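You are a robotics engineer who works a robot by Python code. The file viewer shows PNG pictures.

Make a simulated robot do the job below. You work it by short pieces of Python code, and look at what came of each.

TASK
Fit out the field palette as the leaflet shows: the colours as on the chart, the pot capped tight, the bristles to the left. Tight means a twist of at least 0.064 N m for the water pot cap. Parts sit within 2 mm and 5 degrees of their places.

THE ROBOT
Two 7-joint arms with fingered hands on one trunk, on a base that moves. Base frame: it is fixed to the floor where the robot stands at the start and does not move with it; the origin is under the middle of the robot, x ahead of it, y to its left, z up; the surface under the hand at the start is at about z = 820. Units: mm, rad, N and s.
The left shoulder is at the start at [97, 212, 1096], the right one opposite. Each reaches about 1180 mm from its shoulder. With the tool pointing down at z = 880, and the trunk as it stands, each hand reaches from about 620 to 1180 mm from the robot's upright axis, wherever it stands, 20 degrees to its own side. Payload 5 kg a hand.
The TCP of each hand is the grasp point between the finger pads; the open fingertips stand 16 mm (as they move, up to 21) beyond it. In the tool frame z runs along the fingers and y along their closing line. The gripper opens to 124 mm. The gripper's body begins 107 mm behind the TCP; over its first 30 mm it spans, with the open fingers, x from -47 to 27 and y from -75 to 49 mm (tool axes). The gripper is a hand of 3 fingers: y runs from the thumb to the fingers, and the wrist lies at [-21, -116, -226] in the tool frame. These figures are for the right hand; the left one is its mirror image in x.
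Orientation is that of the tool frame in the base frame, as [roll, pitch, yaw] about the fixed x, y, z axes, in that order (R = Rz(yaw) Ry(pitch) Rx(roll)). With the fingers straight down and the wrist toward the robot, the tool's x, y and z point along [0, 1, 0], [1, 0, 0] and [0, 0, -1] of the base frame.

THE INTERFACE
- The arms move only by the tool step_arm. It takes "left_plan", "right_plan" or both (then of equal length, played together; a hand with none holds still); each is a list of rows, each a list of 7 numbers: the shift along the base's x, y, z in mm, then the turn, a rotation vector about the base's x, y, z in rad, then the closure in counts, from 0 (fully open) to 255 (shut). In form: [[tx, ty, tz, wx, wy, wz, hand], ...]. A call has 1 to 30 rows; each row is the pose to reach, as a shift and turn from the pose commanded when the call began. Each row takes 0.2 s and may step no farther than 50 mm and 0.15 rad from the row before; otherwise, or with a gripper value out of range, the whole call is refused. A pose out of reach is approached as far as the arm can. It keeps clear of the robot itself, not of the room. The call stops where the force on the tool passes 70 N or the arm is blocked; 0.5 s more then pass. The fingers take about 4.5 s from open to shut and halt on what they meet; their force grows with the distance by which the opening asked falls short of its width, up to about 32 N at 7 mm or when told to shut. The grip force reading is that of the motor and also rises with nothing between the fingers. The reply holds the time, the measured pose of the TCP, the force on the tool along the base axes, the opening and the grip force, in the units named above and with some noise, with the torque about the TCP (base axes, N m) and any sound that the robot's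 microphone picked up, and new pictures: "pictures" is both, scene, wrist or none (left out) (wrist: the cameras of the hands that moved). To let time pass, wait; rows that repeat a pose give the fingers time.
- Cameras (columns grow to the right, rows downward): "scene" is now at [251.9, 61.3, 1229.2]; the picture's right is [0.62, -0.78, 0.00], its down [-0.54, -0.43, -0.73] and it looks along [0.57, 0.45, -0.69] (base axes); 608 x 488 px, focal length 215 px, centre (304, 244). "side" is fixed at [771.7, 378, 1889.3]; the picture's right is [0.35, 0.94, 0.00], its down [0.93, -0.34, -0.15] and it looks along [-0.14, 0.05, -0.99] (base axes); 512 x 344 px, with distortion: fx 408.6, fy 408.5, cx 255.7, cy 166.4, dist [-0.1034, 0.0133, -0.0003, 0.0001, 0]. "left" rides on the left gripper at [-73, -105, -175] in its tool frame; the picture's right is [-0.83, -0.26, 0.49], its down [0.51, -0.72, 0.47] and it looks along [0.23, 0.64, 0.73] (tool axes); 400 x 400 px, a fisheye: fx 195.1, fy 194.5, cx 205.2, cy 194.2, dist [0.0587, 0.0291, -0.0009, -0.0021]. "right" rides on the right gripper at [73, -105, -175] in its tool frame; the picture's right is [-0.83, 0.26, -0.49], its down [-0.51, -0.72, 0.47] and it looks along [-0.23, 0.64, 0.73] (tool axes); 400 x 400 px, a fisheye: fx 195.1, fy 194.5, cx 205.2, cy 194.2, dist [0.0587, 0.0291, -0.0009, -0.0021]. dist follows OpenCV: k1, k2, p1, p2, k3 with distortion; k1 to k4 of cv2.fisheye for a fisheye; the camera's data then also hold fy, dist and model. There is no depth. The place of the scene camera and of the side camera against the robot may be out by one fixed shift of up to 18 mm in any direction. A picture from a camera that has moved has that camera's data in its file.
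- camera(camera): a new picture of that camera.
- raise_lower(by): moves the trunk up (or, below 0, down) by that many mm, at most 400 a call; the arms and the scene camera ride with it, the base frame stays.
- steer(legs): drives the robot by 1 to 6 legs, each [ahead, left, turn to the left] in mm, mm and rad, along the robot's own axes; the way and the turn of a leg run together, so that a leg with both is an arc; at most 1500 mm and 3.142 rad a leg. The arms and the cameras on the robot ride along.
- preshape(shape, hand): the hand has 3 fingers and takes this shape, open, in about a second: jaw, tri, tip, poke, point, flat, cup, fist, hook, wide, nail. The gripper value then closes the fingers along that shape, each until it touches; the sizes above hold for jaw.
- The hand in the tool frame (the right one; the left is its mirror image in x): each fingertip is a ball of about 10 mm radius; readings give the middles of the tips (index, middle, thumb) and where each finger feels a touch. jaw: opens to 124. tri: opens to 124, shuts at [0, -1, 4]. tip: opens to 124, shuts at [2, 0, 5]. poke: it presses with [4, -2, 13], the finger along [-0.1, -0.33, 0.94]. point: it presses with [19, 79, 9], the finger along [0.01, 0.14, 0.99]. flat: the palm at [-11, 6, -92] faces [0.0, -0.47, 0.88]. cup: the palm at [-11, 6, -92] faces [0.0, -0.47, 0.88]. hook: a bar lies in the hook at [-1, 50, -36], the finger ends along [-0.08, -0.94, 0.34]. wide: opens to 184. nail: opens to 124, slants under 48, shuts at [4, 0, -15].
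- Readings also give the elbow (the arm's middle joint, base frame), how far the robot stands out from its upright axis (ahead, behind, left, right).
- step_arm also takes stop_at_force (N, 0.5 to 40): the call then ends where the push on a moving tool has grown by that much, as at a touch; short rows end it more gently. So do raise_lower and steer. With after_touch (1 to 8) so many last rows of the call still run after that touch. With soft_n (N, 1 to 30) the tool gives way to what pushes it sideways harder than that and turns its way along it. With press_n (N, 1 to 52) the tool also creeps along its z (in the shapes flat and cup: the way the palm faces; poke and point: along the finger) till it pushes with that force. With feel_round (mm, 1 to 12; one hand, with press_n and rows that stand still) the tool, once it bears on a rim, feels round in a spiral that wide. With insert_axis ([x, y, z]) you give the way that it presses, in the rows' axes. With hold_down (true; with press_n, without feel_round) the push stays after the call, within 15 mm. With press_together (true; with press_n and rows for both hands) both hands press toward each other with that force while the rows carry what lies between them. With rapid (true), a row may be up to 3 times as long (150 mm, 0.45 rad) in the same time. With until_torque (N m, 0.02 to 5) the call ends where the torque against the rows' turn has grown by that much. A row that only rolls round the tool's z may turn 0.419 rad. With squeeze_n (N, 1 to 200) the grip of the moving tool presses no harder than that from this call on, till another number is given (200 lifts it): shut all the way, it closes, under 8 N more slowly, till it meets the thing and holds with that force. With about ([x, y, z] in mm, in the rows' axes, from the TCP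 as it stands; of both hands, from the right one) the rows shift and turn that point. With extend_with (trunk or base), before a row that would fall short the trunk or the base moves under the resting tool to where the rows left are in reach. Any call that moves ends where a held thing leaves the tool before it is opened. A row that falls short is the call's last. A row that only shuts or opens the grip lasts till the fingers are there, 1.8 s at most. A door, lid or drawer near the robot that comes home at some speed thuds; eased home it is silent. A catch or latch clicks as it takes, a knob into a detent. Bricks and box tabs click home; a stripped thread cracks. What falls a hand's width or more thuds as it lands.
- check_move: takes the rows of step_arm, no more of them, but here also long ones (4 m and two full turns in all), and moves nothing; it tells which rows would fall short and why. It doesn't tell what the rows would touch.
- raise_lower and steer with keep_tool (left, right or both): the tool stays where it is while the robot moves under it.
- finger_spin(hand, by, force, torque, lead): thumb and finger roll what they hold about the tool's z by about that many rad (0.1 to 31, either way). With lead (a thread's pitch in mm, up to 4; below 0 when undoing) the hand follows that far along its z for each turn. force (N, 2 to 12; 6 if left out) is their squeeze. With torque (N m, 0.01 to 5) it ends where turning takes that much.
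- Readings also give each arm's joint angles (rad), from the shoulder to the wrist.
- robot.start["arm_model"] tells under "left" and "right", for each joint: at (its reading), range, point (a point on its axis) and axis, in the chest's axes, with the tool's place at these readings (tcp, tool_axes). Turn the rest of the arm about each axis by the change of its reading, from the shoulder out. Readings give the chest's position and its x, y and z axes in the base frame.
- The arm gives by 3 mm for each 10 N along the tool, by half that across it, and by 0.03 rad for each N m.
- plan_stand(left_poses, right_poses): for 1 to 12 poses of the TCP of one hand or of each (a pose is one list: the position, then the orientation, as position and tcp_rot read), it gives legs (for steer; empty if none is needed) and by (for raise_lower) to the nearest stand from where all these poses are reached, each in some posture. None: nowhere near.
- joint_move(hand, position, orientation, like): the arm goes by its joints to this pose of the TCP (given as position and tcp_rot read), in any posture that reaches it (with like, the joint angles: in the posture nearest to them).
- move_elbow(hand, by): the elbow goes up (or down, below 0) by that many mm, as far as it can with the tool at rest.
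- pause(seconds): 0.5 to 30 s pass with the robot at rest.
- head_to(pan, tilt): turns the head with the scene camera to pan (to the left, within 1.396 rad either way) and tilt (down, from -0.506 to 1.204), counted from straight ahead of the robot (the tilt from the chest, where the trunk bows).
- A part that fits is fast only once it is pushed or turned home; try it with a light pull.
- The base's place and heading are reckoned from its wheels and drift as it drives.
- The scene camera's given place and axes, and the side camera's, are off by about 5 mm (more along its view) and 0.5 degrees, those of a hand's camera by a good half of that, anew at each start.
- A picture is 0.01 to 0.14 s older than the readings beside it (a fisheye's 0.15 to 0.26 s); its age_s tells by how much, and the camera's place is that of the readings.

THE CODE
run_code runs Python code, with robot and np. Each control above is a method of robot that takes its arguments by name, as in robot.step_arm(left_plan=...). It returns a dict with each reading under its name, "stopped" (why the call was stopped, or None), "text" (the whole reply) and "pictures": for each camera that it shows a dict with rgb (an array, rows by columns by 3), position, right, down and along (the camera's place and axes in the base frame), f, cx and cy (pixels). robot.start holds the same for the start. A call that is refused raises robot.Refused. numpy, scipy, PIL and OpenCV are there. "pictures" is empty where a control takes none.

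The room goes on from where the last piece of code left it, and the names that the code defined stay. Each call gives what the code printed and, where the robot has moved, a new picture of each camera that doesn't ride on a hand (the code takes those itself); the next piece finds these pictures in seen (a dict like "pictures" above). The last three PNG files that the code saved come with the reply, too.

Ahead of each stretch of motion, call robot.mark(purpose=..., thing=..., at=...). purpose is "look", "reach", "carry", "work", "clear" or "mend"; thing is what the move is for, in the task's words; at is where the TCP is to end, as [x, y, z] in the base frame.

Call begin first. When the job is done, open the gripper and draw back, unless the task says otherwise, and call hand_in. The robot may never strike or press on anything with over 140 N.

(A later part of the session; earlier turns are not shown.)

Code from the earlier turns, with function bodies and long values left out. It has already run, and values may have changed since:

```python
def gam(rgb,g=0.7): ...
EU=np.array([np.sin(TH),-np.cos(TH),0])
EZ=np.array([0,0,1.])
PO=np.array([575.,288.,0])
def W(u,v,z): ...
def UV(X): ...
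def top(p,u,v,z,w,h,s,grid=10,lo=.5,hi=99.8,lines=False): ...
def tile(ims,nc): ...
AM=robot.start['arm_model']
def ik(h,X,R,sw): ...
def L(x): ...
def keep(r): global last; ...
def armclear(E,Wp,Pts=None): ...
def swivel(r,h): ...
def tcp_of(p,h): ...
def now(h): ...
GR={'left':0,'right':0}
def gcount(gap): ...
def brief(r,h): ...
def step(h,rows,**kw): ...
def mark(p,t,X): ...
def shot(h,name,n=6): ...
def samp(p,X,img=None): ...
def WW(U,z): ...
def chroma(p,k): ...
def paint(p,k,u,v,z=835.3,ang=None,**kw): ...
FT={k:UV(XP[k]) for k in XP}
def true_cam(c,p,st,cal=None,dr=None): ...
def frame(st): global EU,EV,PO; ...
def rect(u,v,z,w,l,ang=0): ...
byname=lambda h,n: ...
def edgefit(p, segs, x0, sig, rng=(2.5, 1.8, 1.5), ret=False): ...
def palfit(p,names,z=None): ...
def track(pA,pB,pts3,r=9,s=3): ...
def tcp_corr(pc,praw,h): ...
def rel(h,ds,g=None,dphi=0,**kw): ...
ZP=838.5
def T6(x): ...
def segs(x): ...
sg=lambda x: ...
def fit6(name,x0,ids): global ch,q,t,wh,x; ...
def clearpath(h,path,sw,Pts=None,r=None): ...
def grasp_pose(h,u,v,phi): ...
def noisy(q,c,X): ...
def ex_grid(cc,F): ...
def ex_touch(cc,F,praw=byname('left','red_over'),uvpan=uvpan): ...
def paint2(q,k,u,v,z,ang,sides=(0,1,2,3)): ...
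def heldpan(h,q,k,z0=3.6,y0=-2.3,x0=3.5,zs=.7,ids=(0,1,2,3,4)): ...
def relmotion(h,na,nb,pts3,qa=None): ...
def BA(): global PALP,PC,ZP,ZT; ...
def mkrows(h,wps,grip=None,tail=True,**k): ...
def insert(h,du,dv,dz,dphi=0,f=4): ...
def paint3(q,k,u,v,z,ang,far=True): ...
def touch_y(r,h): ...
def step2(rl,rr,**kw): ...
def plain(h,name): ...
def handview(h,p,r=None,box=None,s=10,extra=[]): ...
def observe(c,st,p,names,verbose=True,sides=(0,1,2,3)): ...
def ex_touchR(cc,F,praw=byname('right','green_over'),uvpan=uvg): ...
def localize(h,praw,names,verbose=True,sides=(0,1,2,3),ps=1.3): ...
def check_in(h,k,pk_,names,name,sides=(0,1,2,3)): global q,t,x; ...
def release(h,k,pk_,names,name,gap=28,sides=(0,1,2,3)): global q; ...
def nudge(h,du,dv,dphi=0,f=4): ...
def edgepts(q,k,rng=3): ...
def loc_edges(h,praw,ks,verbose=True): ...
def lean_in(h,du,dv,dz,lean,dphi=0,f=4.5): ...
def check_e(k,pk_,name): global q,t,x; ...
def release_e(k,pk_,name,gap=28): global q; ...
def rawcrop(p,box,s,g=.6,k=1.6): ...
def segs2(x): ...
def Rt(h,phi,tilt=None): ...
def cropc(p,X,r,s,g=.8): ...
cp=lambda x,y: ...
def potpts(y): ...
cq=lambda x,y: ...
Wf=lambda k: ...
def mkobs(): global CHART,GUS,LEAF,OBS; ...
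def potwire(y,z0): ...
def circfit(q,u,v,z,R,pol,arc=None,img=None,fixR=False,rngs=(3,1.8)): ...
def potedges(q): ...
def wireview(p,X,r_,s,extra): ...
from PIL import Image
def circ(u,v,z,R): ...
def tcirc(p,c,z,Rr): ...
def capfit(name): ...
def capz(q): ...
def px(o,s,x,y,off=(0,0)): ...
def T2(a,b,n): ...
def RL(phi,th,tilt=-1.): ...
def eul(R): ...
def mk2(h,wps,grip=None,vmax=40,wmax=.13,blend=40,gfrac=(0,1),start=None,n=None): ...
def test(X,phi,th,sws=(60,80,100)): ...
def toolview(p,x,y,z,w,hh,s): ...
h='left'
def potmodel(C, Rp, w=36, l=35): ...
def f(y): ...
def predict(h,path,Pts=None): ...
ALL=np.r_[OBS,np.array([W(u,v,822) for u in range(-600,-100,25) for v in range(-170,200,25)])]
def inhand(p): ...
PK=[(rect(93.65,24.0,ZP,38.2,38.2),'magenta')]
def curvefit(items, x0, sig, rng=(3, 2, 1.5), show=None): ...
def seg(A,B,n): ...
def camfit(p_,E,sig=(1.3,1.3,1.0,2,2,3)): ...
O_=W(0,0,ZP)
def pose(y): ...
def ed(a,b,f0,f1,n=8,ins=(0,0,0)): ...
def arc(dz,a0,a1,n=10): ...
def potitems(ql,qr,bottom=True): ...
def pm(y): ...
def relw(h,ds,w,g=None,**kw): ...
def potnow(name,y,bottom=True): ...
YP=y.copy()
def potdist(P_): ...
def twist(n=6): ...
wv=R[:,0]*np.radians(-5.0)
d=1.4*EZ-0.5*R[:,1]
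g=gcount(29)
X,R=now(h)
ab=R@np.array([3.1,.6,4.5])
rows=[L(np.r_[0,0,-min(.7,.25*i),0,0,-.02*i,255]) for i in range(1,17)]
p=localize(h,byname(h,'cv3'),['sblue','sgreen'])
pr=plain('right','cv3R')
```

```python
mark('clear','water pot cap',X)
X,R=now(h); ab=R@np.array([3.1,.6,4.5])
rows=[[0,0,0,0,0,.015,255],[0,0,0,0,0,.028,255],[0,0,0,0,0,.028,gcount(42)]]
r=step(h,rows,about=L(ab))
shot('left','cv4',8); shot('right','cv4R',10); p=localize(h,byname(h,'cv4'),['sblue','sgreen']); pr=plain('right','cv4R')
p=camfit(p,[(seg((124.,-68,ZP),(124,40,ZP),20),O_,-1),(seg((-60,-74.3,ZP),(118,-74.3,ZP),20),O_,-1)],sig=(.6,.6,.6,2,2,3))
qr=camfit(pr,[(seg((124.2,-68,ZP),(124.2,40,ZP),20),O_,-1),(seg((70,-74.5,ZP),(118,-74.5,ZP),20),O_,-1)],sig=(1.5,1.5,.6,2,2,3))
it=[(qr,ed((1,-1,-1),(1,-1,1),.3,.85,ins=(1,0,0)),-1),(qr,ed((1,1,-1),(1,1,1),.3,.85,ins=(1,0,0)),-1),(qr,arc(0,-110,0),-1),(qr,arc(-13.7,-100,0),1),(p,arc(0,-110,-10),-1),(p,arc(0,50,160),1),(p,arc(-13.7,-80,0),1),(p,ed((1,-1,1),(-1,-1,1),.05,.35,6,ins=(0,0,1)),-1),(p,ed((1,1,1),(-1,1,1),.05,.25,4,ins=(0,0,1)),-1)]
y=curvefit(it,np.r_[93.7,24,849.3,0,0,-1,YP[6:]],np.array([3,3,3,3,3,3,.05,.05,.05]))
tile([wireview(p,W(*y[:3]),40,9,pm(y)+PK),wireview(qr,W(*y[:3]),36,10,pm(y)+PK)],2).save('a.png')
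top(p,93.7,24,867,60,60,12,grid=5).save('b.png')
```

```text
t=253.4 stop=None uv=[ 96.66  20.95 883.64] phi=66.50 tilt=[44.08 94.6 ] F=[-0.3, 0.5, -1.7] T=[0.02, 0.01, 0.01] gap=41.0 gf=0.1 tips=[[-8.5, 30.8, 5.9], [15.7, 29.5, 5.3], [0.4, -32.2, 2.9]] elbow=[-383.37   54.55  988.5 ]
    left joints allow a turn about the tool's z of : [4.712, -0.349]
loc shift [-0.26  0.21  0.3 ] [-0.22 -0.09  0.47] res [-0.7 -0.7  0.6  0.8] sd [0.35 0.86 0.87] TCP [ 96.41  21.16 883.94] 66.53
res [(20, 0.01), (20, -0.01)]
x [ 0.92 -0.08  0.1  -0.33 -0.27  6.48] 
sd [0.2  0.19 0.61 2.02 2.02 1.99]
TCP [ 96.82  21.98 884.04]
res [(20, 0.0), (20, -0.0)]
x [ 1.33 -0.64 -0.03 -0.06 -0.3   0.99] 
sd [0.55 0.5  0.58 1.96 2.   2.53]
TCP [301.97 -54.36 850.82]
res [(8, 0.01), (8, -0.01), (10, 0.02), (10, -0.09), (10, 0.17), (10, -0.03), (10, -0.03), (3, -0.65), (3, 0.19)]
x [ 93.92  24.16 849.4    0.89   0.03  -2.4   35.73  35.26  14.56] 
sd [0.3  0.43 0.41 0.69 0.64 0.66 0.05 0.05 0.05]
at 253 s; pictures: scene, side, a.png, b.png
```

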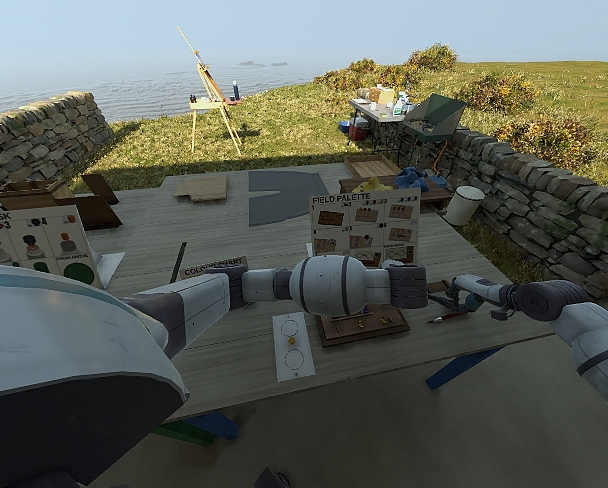

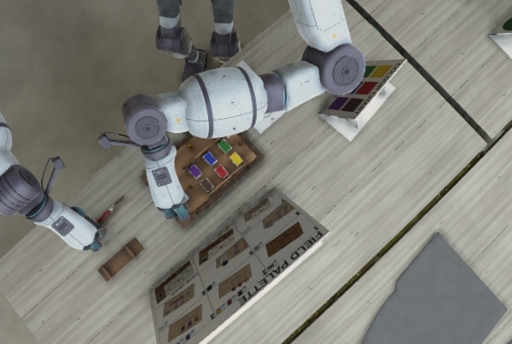

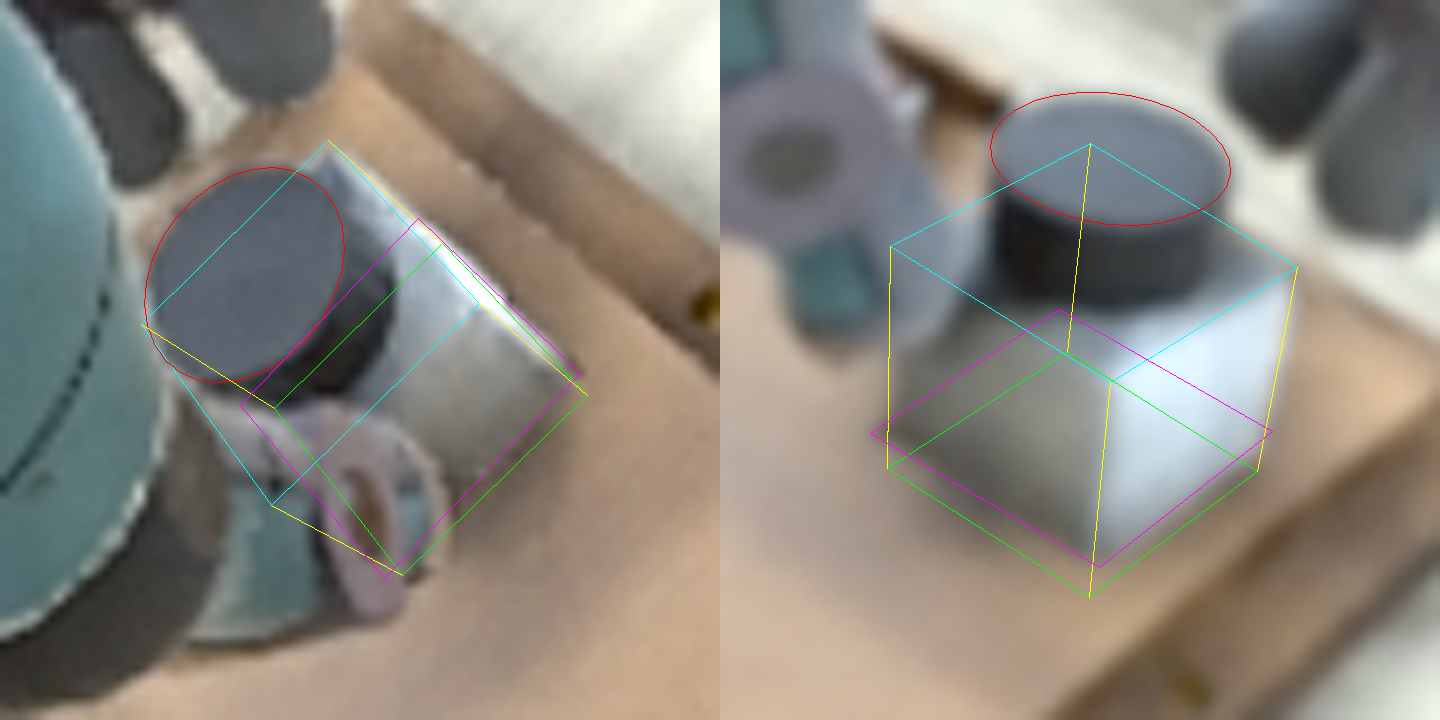

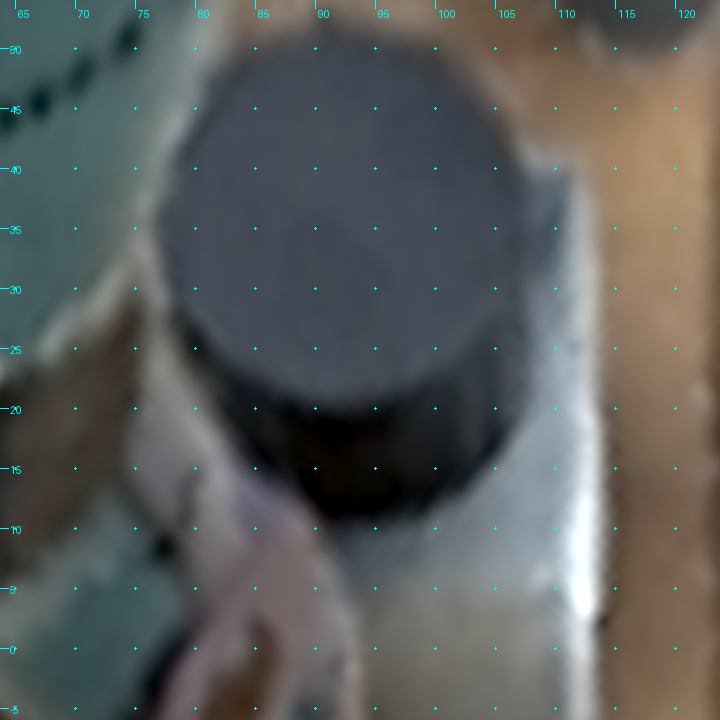

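```python
X0,_=now('left'); KN=FT['knob']
def predict(h,path,Pts=None,quiet=False):
    c=np.array(last['chest position']); Rc=np.array(last['chest axes']).T; q=np.array(last[h+'_joint angles']); sw=swivel(last,h)[1]; out=[]; rg=np.array(AM[h]['range'])
    for X,R in path:
        b=[]
        for s_ in np.arange(sw-8,sw+8.1,.5):
            s=ik(h,Rc.T@(X-c),Rc.T@R,np.radians(s_))
            if s: b.append((np.linalg.norm(s[0]-q),s_,s))
        _,sw,s=min(b,key=lambda a:a[0]); q=s[0]; out.append([sw,s[3]*100,np.minimum(q-rg[:,0],rg[:,1]-q).argmin()+1,armclear(c+Rc@s[1],c+Rc@s[2],Pts)])
    o=np.array(out)
    if not quiet: print(o.T.round().astype(int))
    print('swivel',o[0,0],o[-1,0],'min margin',o[:,1].min().round(),'joint',o[o[:,1].argmin(),2],'at',o[:,1].argmin(),'of',len(o),'min clr',o[:,3].min().round(),'at',o[:,3].argmin(),q.round(2))
for a,b in [(-45,45),(-30,60),(60,-30),(75,-15),(90,0),(45,-45)]:
    rows,path=mk2('left',[(X0+[0,0,34],66,0,-5),(W(-170,-45,905),66+(a-66)*.9,0),(W(KN[0],KN[1],842),a,0)],gcount(38),blend=50)
    rows2,path2=mk2('left',[(W(KN[0],KN[1],890),a,0),(W(-31,24,890),b,0),(W(-31,24,870),b,0)],start=path[-1])
    print(a,b,len(path),end=' '); predict('left',path+path2,ALL,True); print('   ',robot.check_move(left_plan=rows)['text'][:200].replace('\n',' | '))
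```

```text
-45 45 20 swivel 48.0 64.0 min margin 13.0 joint 4.0 at 27 of 37 min clr 39.0 at 4 [ 0.8   0.88 -0.9   2.26  0.32 -1.46  1.15]
    every row is in reach | left fingertips at the last pose, as now bent (base frame): [[421.0, 451.0, 838.0], [444.0, 442.0, 838.0], [454.0, 505.0, 839.0]]
-30 60 18 swivel 48.0 60.0 min margin 7.0 joint 4.0 at 24 of 35 min clr 38.0 at 32 [ 0.84  0.81 -0.94  2.25  0.24 -1.67  1.37]
    every row is in reach | left fingertips at the last pose, as now bent (base frame): [[428.0, 447.0, 838.0], [453.0, 444.0, 838.0], [446.0, 508.0, 839.0]]
60 -30 13 swivel 48.0 80.5 min margin -14.0 joint 4.0 at 14 of 30 min clr 41.0 at 5 [ 1.02  1.04 -1.02  2.01  1.39 -0.92 -0.47]
    left hand would fall short: row 8, 9, 10, 11, 12, 13 (row 8: joint 4 at its end (1 is at the shoulder); short by 26.0 mm and 0.017 rad; the last pose is in reach with the trunk moved by 50.0 mm; with 
75 -15 13 swivel 48.0 80.0 min margin -13.0 joint 4.0 at 15 of 30 min clr 46.0 at 5 [ 0.96  1.05 -0.98  2.08  1.14 -0.89 -0.09]
    left hand would fall short: row 8, 9, 10, 11, 12, 13 (row 8: joint 4, 6 at its end (1 is at the shoulder); short by 13.0 mm and 0.0 rad; the last pose is in reach with the trunk moved by 50.0 mm; with
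90 0 13 swivel 48.0 78.5 min margin -16.0 joint 6.0 at 7 of 30 min clr 50.0 at 5 [ 0.91  1.05 -0.96  2.15  0.86 -0.93  0.31]
    left hand would fall short: row 9, 10, 11, 12, 13 (row 9: joint 4, 6 at its end (1 is at the shoulder); short by 28.0 mm and 0.035 rad; the last pose is in reach with the trunk moved by 50.0 mm; with 
45 -45 13 swivel 48.0 79.5 min margin -13.0 joint 4.0 at 14 of 30 min clr 39.0 at 4 [ 1.08  1.   -1.04  1.93  1.58 -1.04 -0.81]
    left hand would fall short: row 8, 9, 10, 11, 12, 13 (row 8: joint 4 at its end (1 is at the shoulder); short by 31.0 mm and 0.035 rad; the last pose is in reach with the trunk moved by 50.0 mm; with
at 253 s; pictures: scene, side
```

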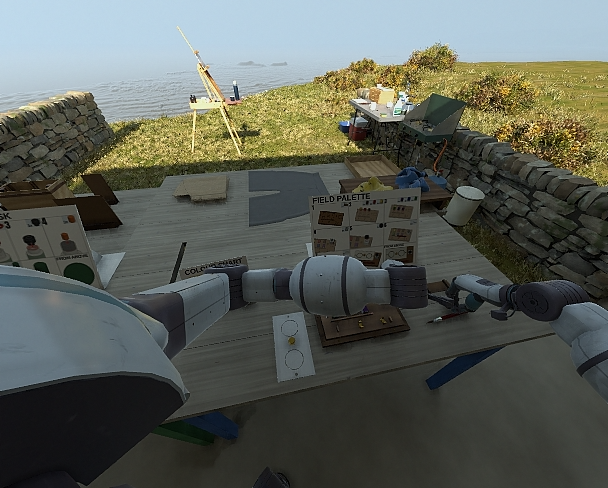

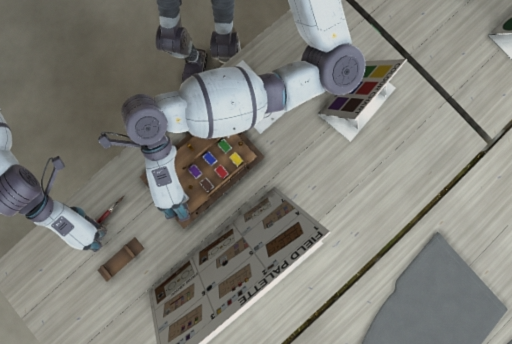

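```python
shot('right','br_tab',10); pb=plain('right','br_tab')
def handlefit(p_,u0,u1,vf,z,hw=11):
    red=p_['rgbf'][...,0]-p_['rgbf'][...,1]; us=np.arange(u0,u1,2.); t=np.linspace(-hw,hw,89); E=[]
    for u in us:
        I=samp(p_,WW(np.c_[np.full(89,u),vf(u)+t],z),red); g=np.gradient(I); e=[]
        for sg,sl in ((1,slice(0,44)),(-1,slice(45,89))):
            gg=sg*g[sl]; w=np.clip(gg-.5*gg.max(),0,None); e.append(vf(u)+w@t[sl]/w.sum())
        E.append(e)
    E=np.array(E); return np.polyfit(us,E.mean(1),1),np.median(E[:,1]-E[:,0])
k_,wd=handlefit(pb,258,295,lambda u:-75+(u-255)*.07,826.5); print(np.degrees(k_[0]),np.polyval(k_,294),wd)
top(pb,280,-70,826.5,180,40,7,grid=5).save('b.png')
rl,pl=mk2('left',[(X0+[0,0,34],66,0,-5),(W(-160,0,908),-8,0)],gcount(38),blend=50)
predict('left',pl,ALL); o=clearpath('left',pl,60)
Xr,_=now('right')
rr,prr=mk2('right',[(Xr+[0,0,8],90,0),(W(298,-71,864),94.2,0,0)],blend=10,n=6); rr=rr+[rr[-1]]*(len(rl)-len(rr))
t=robot.check_move(left_plan=rl,right_plan=rr)['text']; print(t); assert 'every row' in t
mark('clear','water pot cap',W(-160,0,908))
r=step2(rl,rr)
mark('mend','brush',W(298,-72,830))
r=keep(robot.preshape(shape='nail',hand='right')); GR['right']=0; brief(r,'right')
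shot('left','lw0',8); QL=localize('left',byname('left','lw0'),['sblue','sgreen','ringF'])
Image.fromarray(gam(QL['rgb'])).resize((900,900),Image.LANCZOS).save('a.png')
```

```text
3.3351817488918507 -72.62003024001271 11.124668037606796
[[ 48  49  52  56  61  66  72  78  84  90  95  98  99  99]
 [ 20  19  28  31  26  22  18  16  15  14  14  14  14  14]
 [  6   6   6   4   4   4   4   4   4   4   4   4   4   4]
 [ 63  58  47  39  41  53  82 114 134 138 142 144 145 144]]
swivel 48.0 99.0 min margin 14.0 joint 4.0 at 10 of 14 min clr 39.0 at 3 [ 0.8   1.4  -0.93  2.37  1.03 -0.72  0.16]
14 rows; min hand clr, arm clr, joint margin, elbow z: [112.  39.  14. 997.] [ 0  4 10 13]
every row is in reach
left fingertips at the last pose, as now bent (base frame): [[519.0, 403.0, 904.0], [543.0, 410.0, 904.0], [513.0, 466.0, 905.0]]
right fingertips at the last pose, as now bent (base frame): [[626.0, -6.0, 860.0], [636.0, -29.0, 860.0], [617.0, -22.0, 862.0]]
t=256.4 stop=None uv=[-160.59    2.45  907.8 ] phi=-8.12 tilt=[21.4  -0.52] F=[-0.9, 0.5, -0.5] T=[0.02, -0.02, 0.01] gap=39.1 gf=0.0 tips=[[-9.7, 29.0, 4.8], [15.4, 28.8, 4.9], [0.2, -30.9, 2.4]] elbow=[-699.96  111.94 1235.5 ]
    left joints allow a turn about the tool's z of : [3.665, -0.698]
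    right joints allow a turn about the tool's z of : [2.967, -2.793]
t=256.4 stop=None uv=[298.67 -69.13 864.74] phi=94.20 tilt=[ 2.6 -1.1] F=[-0.6, -0.7, -0.1] T=[-0.02, 0.01, -0.01] gap=0.0 gf=3.1 tips=[[9.1, 6.6, 4.9], [-15.8, 5.1, 4.7], [-1.4, -8.2, 3.1]] elbow=[ 272.36 -616.45 1146.  ]
    left joints allow a turn about the tool's z of : [3.665, -0.698]
    right joints allow a turn about the tool's z of : [2.967, -2.793]
t=257.3 stop=None uv=[298.67 -68.98 864.77] phi=94.19 tilt=[ 2.85 -0.99] F=[0.3, -0.1, 0.0] T=[0.03, -0.01, 0.03] gap=111.4 gf=0.0 tips=[[1.5, 68.9, 5.0], [-12.8, -6.8, -53.8], [0.6, -66.4, 4.3]] elbow=[ 272.36 -616.45 1146.  ]
loc shift [ 0.6   0.42 -4.01] [-0.    0.19  2.31] res [ 0.4  0.2 -1.5  0.8  0.7 -4.4] sd [0.46 0.83 1.03] TCP [-160.03    2.94  903.71] -7.96
at 258 s; pictures: scene, side, b.png, a.png
```

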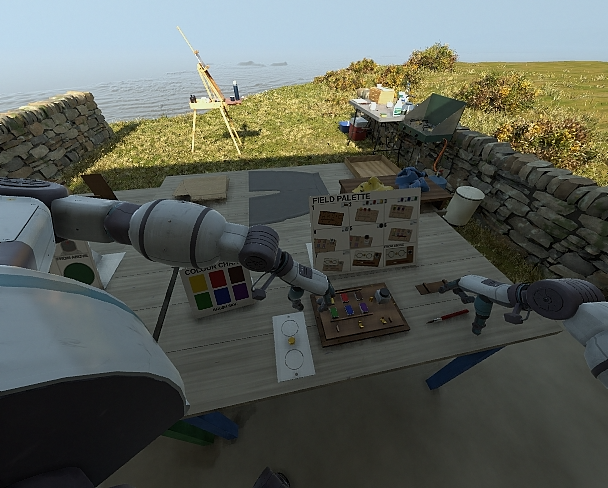

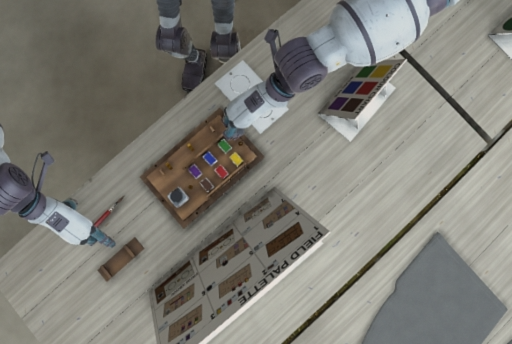

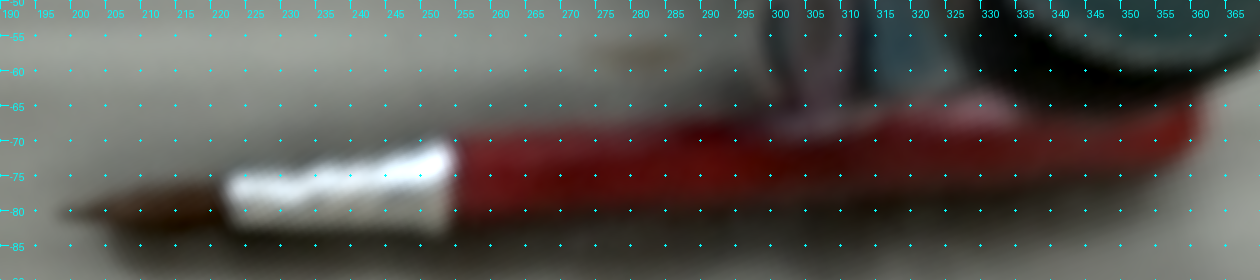

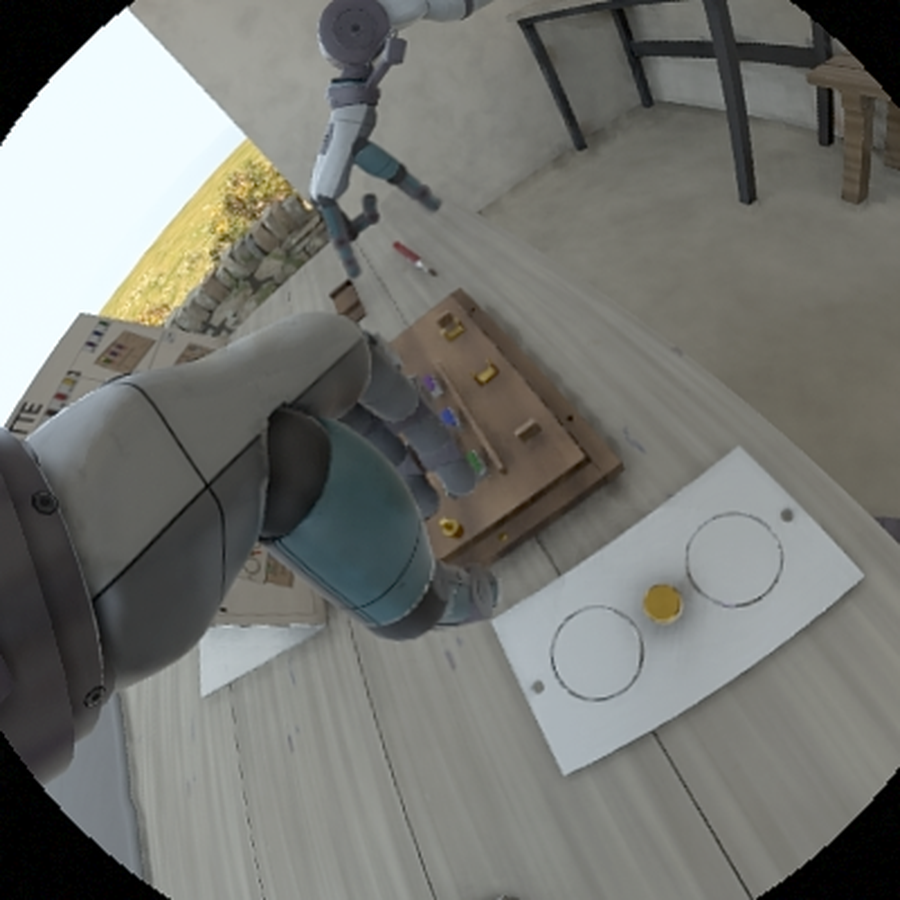

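```python
h='right'
shot(h,'br_open',8); p=plain(h,'br_open'); PBO=p
k_,wd=handlefit(p,258,352,lambda u:-75+(u-255)*.07,826.5); print(np.degrees(k_[0]),np.polyval(k_,294),wd,UV(p['X']))
A=top(p,280,-70,826.5,180,40,7,grid=5)
phb=90+np.degrees(k_[0]); GP=W(294,np.polyval(k_,294),826.5)
Rg=RL(phb,0,0); T=GP-Rg@np.array([3,0,0]); T[2]=846
rows,path=mk2(h,[(T,phb,0,0)],gcount(23),n=17)
r=step(h,rows)
shot(h,'br_nail',8); p=plain(h,'br_nail'); shot('left','br_nailL',8); pl_=plain('left','br_nailL')
tile([handview(h,p,box=(130,170,240,280),s=7),cropc(pl_,W(295,-72,850),25,15)],2).save('a.png'); A.save('b.png')
```

```text
code127:7: RuntimeWarning: invalid value encountered in scalar divide
  gg=sg*g[sl]; w=np.clip(gg-.5*gg.max(),0,None); e.append(vf(u)+w@t[sl]/w.sum())
nan nan nan [298.51 -70.01 864.77]
Traceback (most recent call last):
  File "code128", line 7, in <module>
    rows,path=mk2(h,[(T,phb,0,0)],gcount(23),n=17)
              ~~~^^^^^^^^^^^^^^^^^^^^^^^^^^^^^^^^^
  File "code109", line 8, in mk2
    s=dist(Q); ss=np.linspace(0,s[-1],600); D=np.stack([np.interp(ss,s,Q[:,i]) for i in range(6)],1); k=int(min(blend/2/s[-1]*600,290))
                                                                                                        ~~~^^^^^^^^^^^^^^^^^^^^^^^^^^^^
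ValueError: cannot convert float NaN to integer
at 261 s; pictures: none, as the robot has not moved
```

```python
shot(h,'br_open2',8); p=plain(h,'br_open2')
tile([A,top(p,280,-70,826.5,180,40,7,grid=5)],1).save('b.png')
Image.fromarray(gam(p['rgb'])).resize((800,800),Image.LANCZOS).save('a.png')
```

```text
at 263 s; pictures: b.png, a.png
```

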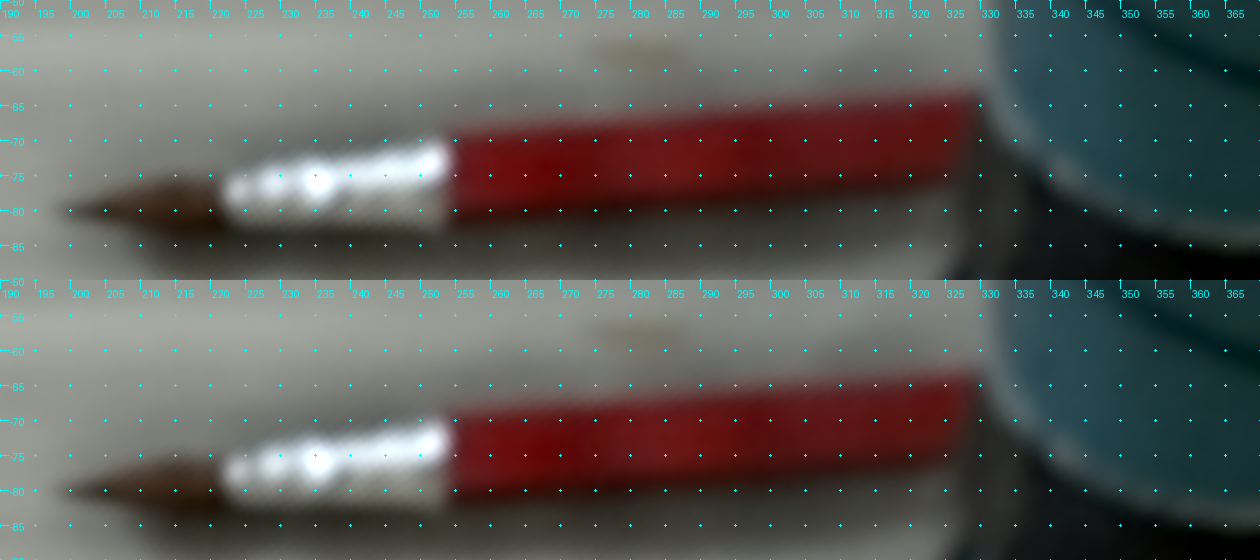

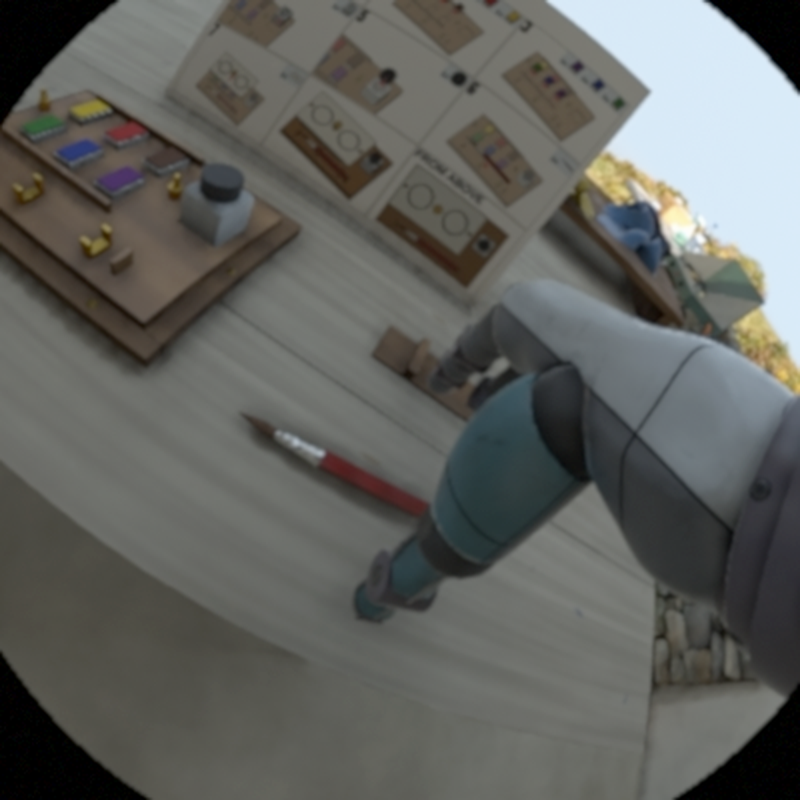

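```python
k_,wd=handlefit(p,258,324,lambda u:-75+(u-255)*.07,826.5); print(np.degrees(k_[0]),np.polyval(k_,294),wd,UV(p['X']))
phb=90+np.degrees(k_[0]); GP=W(294,np.polyval(k_,294)-.3,826.5)
Rg=RL(phb,0,0); T=GP-Rg@np.array([3,0,0]); T[2]=846
rows,path=mk2(h,[(T,phb,0,0)],gcount(23),n=17)
r=step(h,rows)
shot(h,'br_nail',8); p=plain(h,'br_nail'); shot('left','br_nailL',8); pl_=plain('left','br_nailL')
tile([handview(h,p,box=(130,170,240,280),s=7),cropc(pl_,W(295,-72,850),25,15)],2).save('a.png')
k2,wd=handlefit(p,258,284,lambda u:-75+(u-255)*.07,826.5); print(np.polyval(k2,270),np.polyval(k_,270),UV(p['X']))
```

```text
4.44048749279889 -71.73376159613353 11.437046740889926 [298.51 -70.01 864.77]
t=270.5 stop=None uv=[297.09 -74.63 846.5 ] phi=94.20 tilt=[ 0.91 -0.77] F=[-0.1, 0.0, -0.3] T=[-0.02, 0.0, -0.03] gap=23.9 gf=0.0 tips=[[4.5, 21.0, -14.9], [-12.6, -5.1, -57.0], [3.4, -23.7, -16.4]] elbow=[ 267.21 -619.89 1139.1 ]
    right joints allow a turn about the tool's z of : [2.967, -2.793]
origin 153 82 scale 15
-73.46298386756979 -73.59378864756478 [297.52 -73.49 846.7 ]
at 271 s; pictures: scene, side, a.png
```

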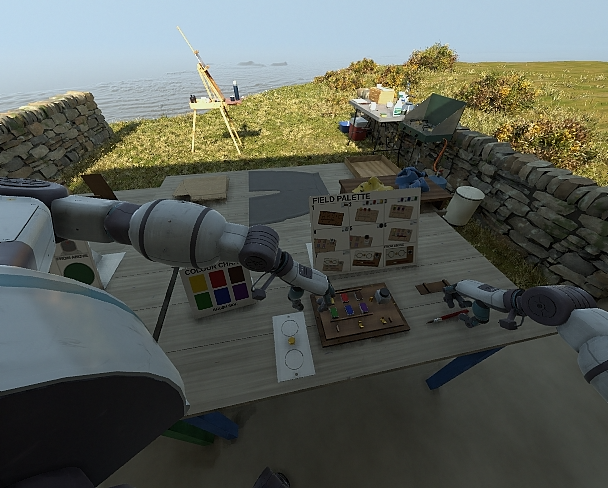

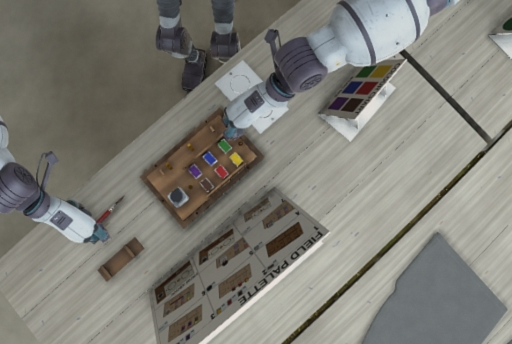

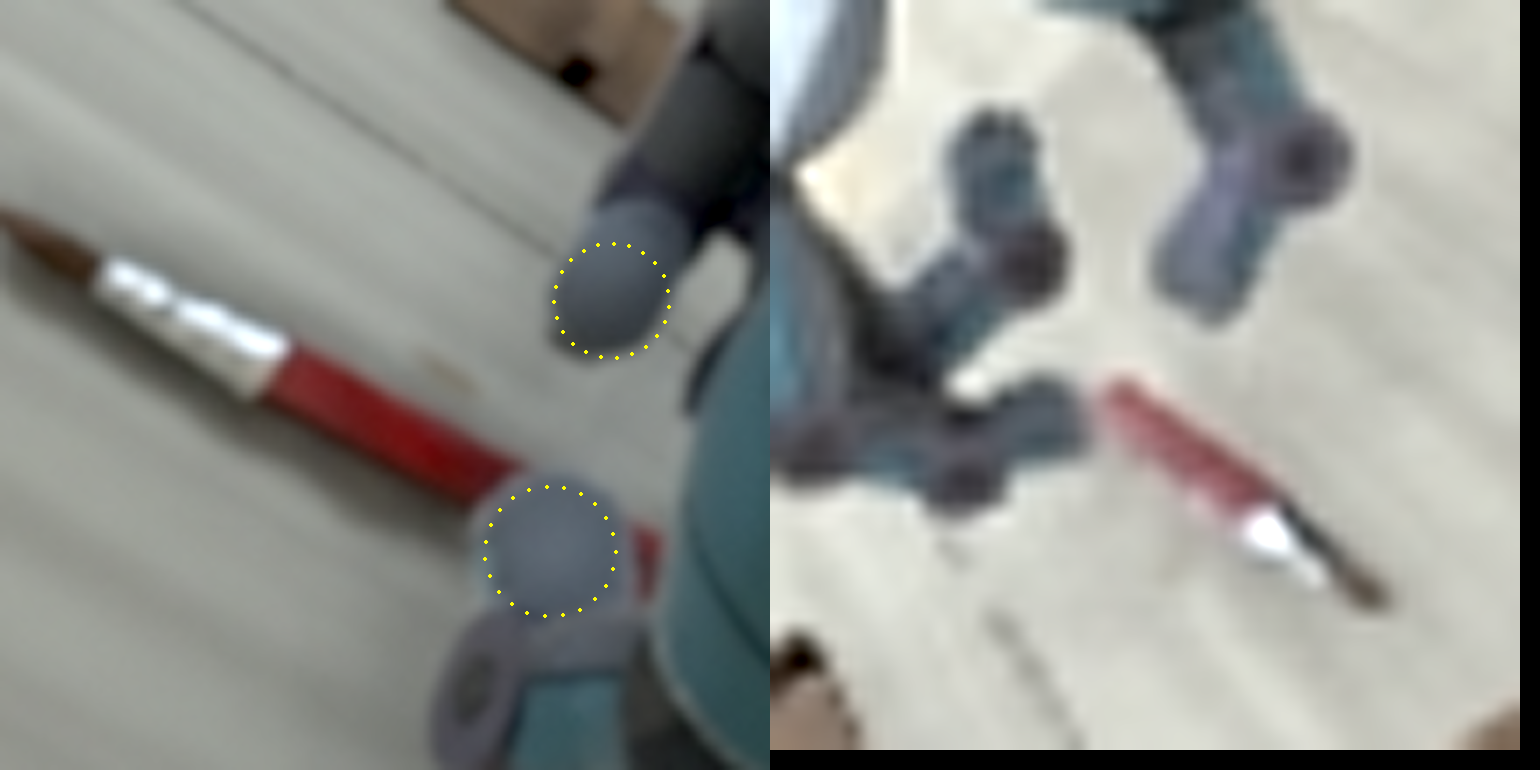

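```python
r=rel(h,[(0,1.2,-6),(0,2.4,-15),(0,2.4,-22),(0,2.4,-26),(0,2.4,-26.5)],stop_at_force=3)
shot(h,'br_n1',6); p=plain(h,'br_n1'); tp=np.array(r['right_fingertips']); mid=UV(p['X']+p['R']@((tp[0]+tp[2])/2))
k2,wd=handlefit(p,258,280,lambda u:-75+(u-255)*.07,826.5); off=np.polyval(k2,269)+k_[0]*(mid[0]-269)-mid[1]; print(mid,off)
assert r['stopped'] is None and abs(off)<2.5
r=rel(h,[(0,off*.7,0),(0,off*.7,0),(0,off*.7,0),(0,off*.7,0)],press_n=3)
shot(h,'br_n2',6); p=plain(h,'br_n2'); shot('left','br_n2L',8); pl_=plain('left','br_n2L')
tile([handview(h,p,box=(130,170,240,280),s=7),cropc(pl_,W(295,-72,835),25,15)],2).save('a.png')
```

```text
t=272.1 stop=None uv=[295.7  -70.33 817.79] phi=94.28 tilt=[ 1.19 -1.42] F=[-0.9, 0.3, 0.0] T=[-0.03, 0.01, 0.03] gap=24.1 gf=0.0 tips=[[4.4, 22.5, -15.1], [-12.6, -5.1, -57.0], [3.8, -21.1, -17.5]] elbow=[ 265.75 -616.29 1122.4 ]
    right joints allow a turn about the tool's z of : [3.142, -2.793]
[291.69 -69.73 834.44] -3.2407893469180777
Traceback (most recent call last):
  File "code131", line 4, in <module>
    assert r['stopped'] is None and abs(off)<2.5
           ^^^^^^^^^^^^^^^^^^^^^^^^^^^^^^^^^^^^^
AssertionError
at 272 s; pictures: scene, side
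```

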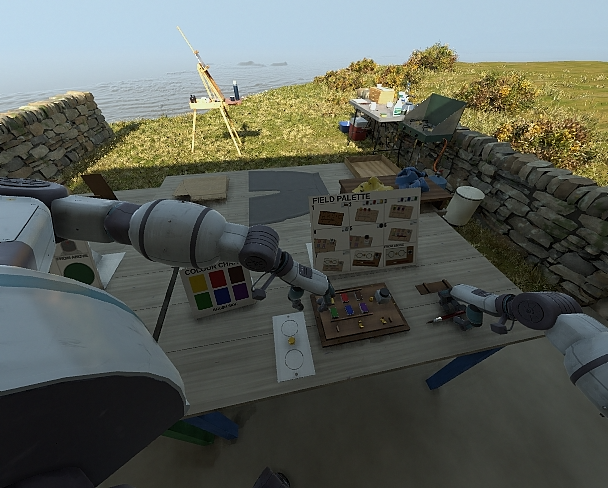

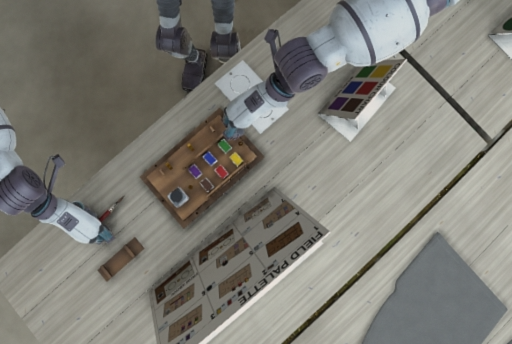

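```python
r=rel(h,[(0,-1.3,0)]*3,press_n=3)
shot(h,'br_n2',6); p=plain(h,'br_n2'); shot('left','br_n2L',8); pl_=plain('left','br_n2L')
tile([handview(h,p,box=(130,170,240,280),s=7),cropc(pl_,W(295,-72,835),25,15)],2).save('a.png'); print(r['text'][-300:])
```

```text
t=273.0 stop=None uv=[296.72 -71.43 816.36] phi=94.27 tilt=[ 0.55 -1.57] F=[0.2, -0.5, -0.6] T=[-0.01, 0.04, 0.0] gap=24.1 gf=0.0 tips=[[4.4, 22.5, -15.1], [-12.6, -5.1, -57.0], [3.8, -21.1, -17.5]] elbow=[ 261.62 -615.83 1125.9 ]
    left_mean force : [-0.29, 0.01, -0.3]
    right_mean force : [0.44, -0.03, 0.37]
    right joints allow a turn about the tool's z of : [3.142, -2.618]
origin 156 86 scale 15
142, -2.618]
trunk travel left (down, up): [-506.0, 58.0]
robot x, y, heading: [9.2, 429.6, -0.485]
stands out: [810.0, 260.0, 764.0, 590.0]
chest position: [29.1, 419.6, 1326.5]
chest axes: [[0.8387, -0.4415, -0.3188], [0.4658, 0.8849, 0.0], [0.2821, -0.1485, 0.9478]]
head pan, tilt: [0.675, 0.757]
at 273 s; pictures: scene, side, a.png
```

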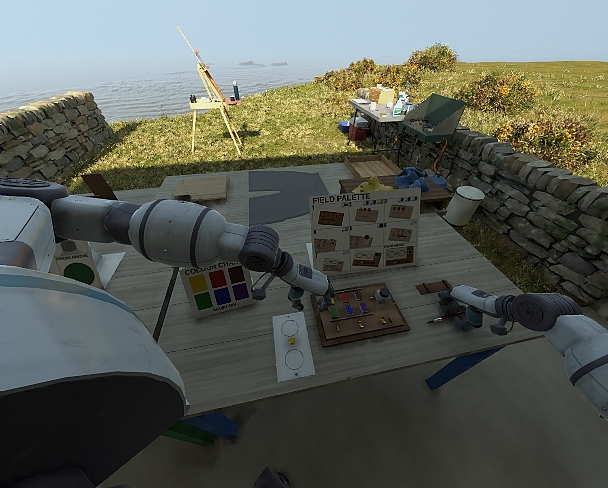

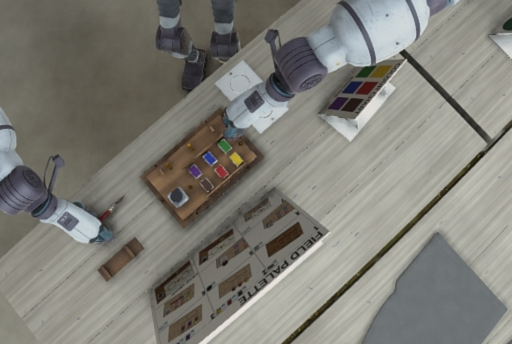

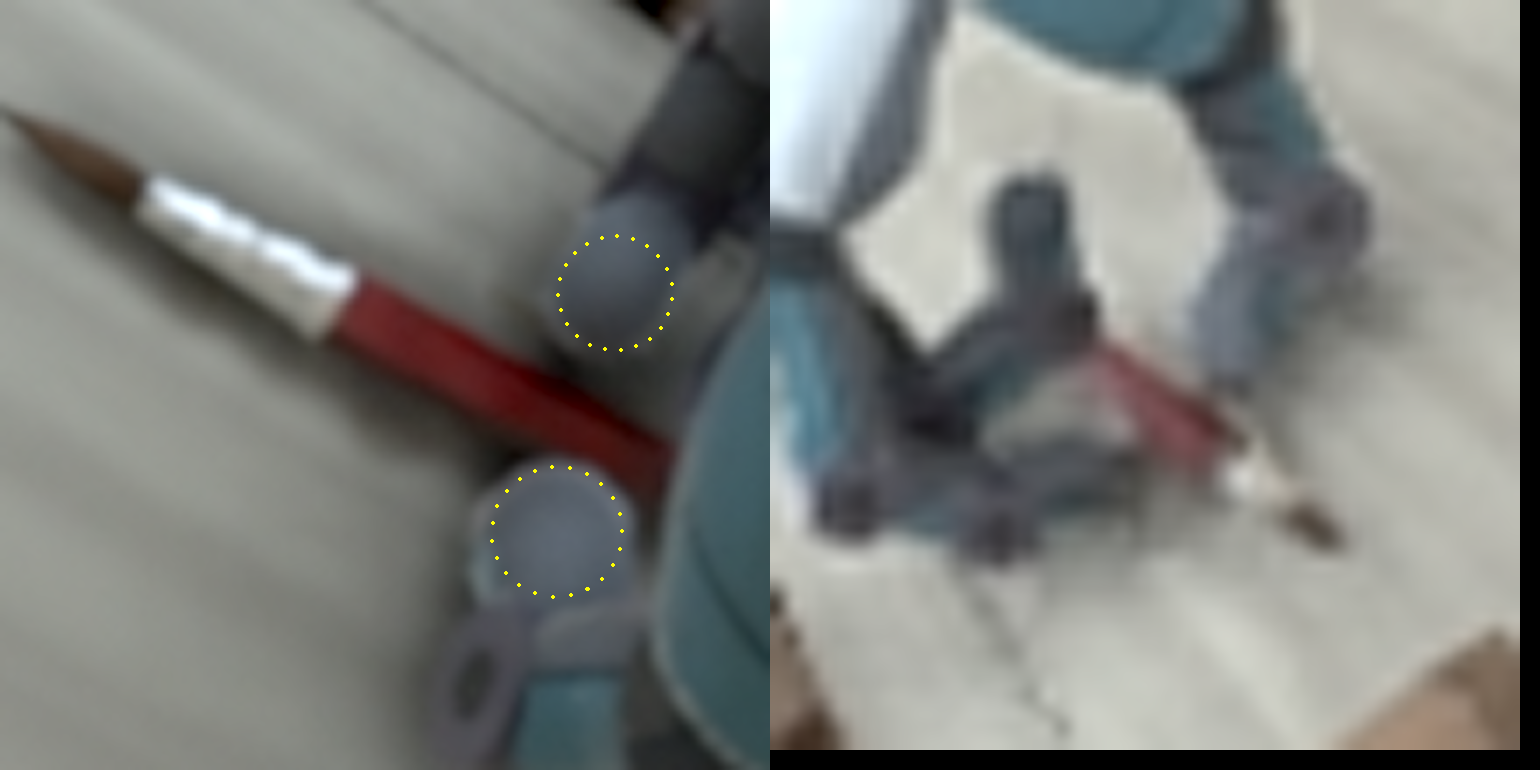

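```python
r=rel(h,[(0,0,0)]*6,press_n=3)
print(r.get('right_touch'))
assert r['right_wrist_force'][2]>1.5
r=rel(h,[(0,0,0)]*2,g=255,press_n=3,squeeze_n=5)
shot(h,'br_n3',6); p=plain(h,'br_n3'); shot('left','br_n3L',8); pl_=plain('left','br_n3L')
tile([handview(h,p,box=(130,170,240,280),s=7),cropc(pl_,W(295,-72,835),25,15)],2).save('a.png')
```

```text
t=274.6 stop=None uv=[298.48 -71.12 815.41] phi=94.61 tilt=[0.34 3.61] F=[0.5, -0.7, 3.5] T=[0.05, -0.01, -0.01] gap=23.4 gf=0.1 tips=[[4.9, 20.6, -14.8], [-12.6, -5.1, -57.0], [3.8, -21.1, -17.5]] elbow=[ 260.99 -615.25 1121.4 ]
    left_mean force : [-0.12, 0.0, -0.17]
    right_mean force : [0.56, -0.28, 2.87]
    right_touch : [[9.4, 14.9, -4.3], None, None]
    right joints allow a turn about the tool's z of : [3.142, -2.618]
[[9.4, 14.9, -4.3], None, None]
t=276.4 stop=None uv=[298.54 -71.58 814.8 ] phi=94.63 tilt=[1.45 1.41] F=[0.1, -0.7, 2.8] T=[0.0, 0.02, -0.02] gap=6.4 gf=5.4 tips=[[6.3, 10.9, -14.8], [-12.2, -5.6, -65.2], [2.9, -15.0, -17.1]] elbow=[ 260.99 -615.25 1121.4 ]
    left_mean force : [0.35, -0.22, 0.26]
    right_mean force : [0.14, 0.12, 2.62]
    right_touch : [[6.6, 3.8, -11.5], None, [3.6, -7.6, -12.0]]
    right joints allow a turn about the tool's z of : [3.142, -2.618]
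origin 156 86 scale 15
at 276 s; pictures: scene, side, a.png
```

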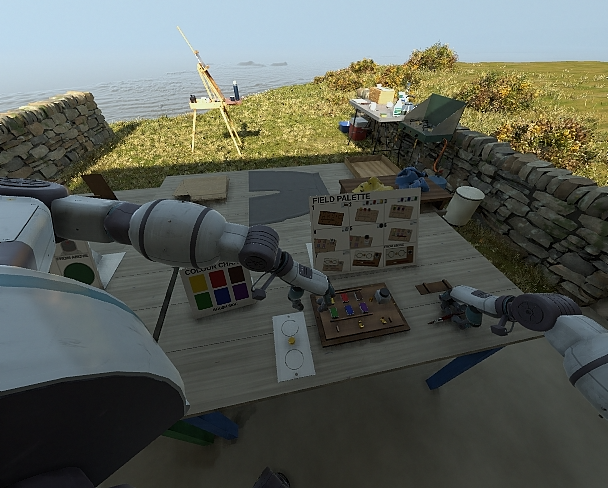

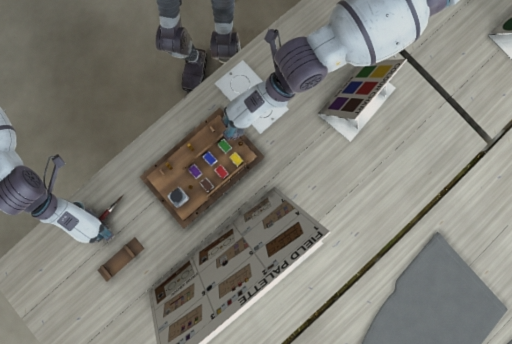

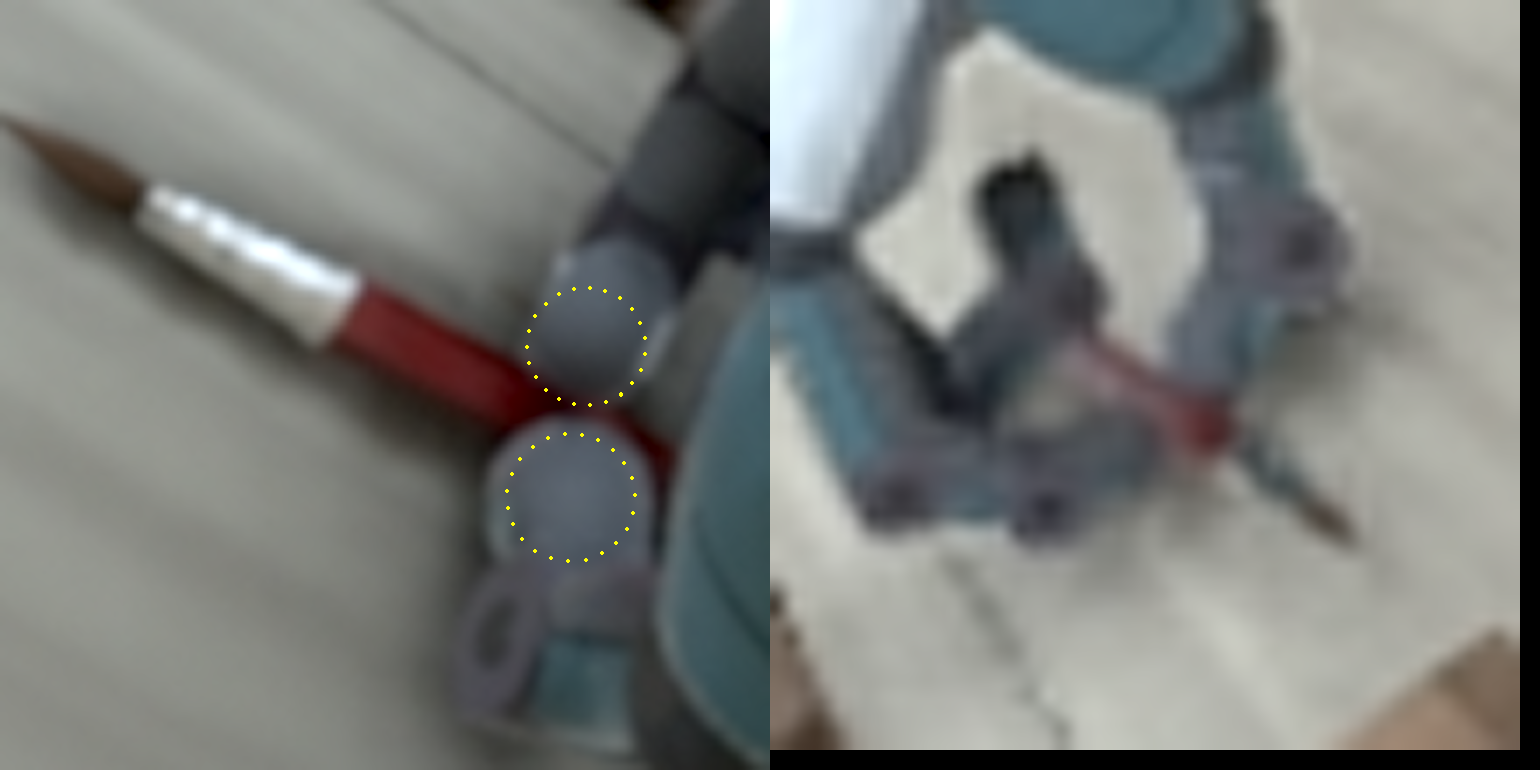

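```python
PN3=p
mark('carry','brush',W(18.5,-52.5,836.5))
Xs,Rs=now(h)
lift=[[0,0,z_,0,0,0,255] for z_ in (5,13,21,29)]
rows,path=mk2(h,[(Xs+[0,0,43]-10*EU,94,0,0),(W(18.6,-52.4,854),90,0,0),(W(18.6,-52.4,851),90,0,0)],start=(Xs+[0,0,29],Rs),vmax=32,blend=24)
rows=lift+[L(np.array(a)+[0,0,29.8,0,0,0,0]) for a in rows]
print(np.array([UV(X) for X,R in path]).round().tolist())
r=step(h,rows)
shot(h,'br_over',5); shot('left','br_overL',4); p=plain(h,'br_over'); pl_=plain('left','br_overL')
tile([toolview(q_,45,0,-11.5,140,36,9) for q_ in (PN3,p)],1).save('a.png')
tile([cropc(p,W(-25,-54,852),75,6),cropc(pl_,W(-10,-54,852),45,10)],2).save('b.png')
```

```text
[[294.0, -72.0, 850.0], [277.0, -71.0, 858.0], [248.0, -69.0, 857.0], [218.0, -67.0, 857.0], [189.0, -65.0, 856.0], [160.0, -62.0, 856.0], [131.0, -60.0, 856.0], [101.0, -58.0, 855.0], [72.0, -56.0, 855.0], [43.0, -54.0, 854.0], [25.0, -53.0, 853.0], [19.0, -52.0, 851.0], [19.0, -52.0, 851.0]]
t=280.1 stop=None uv=[ 15.6  -50.88 850.14] phi=90.05 tilt=[-1.67  0.84] F=[-0.4, 0.7, 0.0] T=[0.02, 0.01, -0.03] gap=3.0 gf=4.7 tips=[[6.2, 10.8, -13.5], [-12.3, -4.0, -68.4], [2.5, -13.8, -16.7]] elbow=[ 228.52 -566.86 1064.3 ]
    right_touch : [[0.7, 2.7, -6.7], None, [2.4, -5.4, -10.6]]
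    right joints allow a turn about the tool's z of : [1.222, -3.665]
origin 101 143 scale 6
origin 168 117 scale 10
at 280 s; pictures: scene, side, a.png, b.png
```

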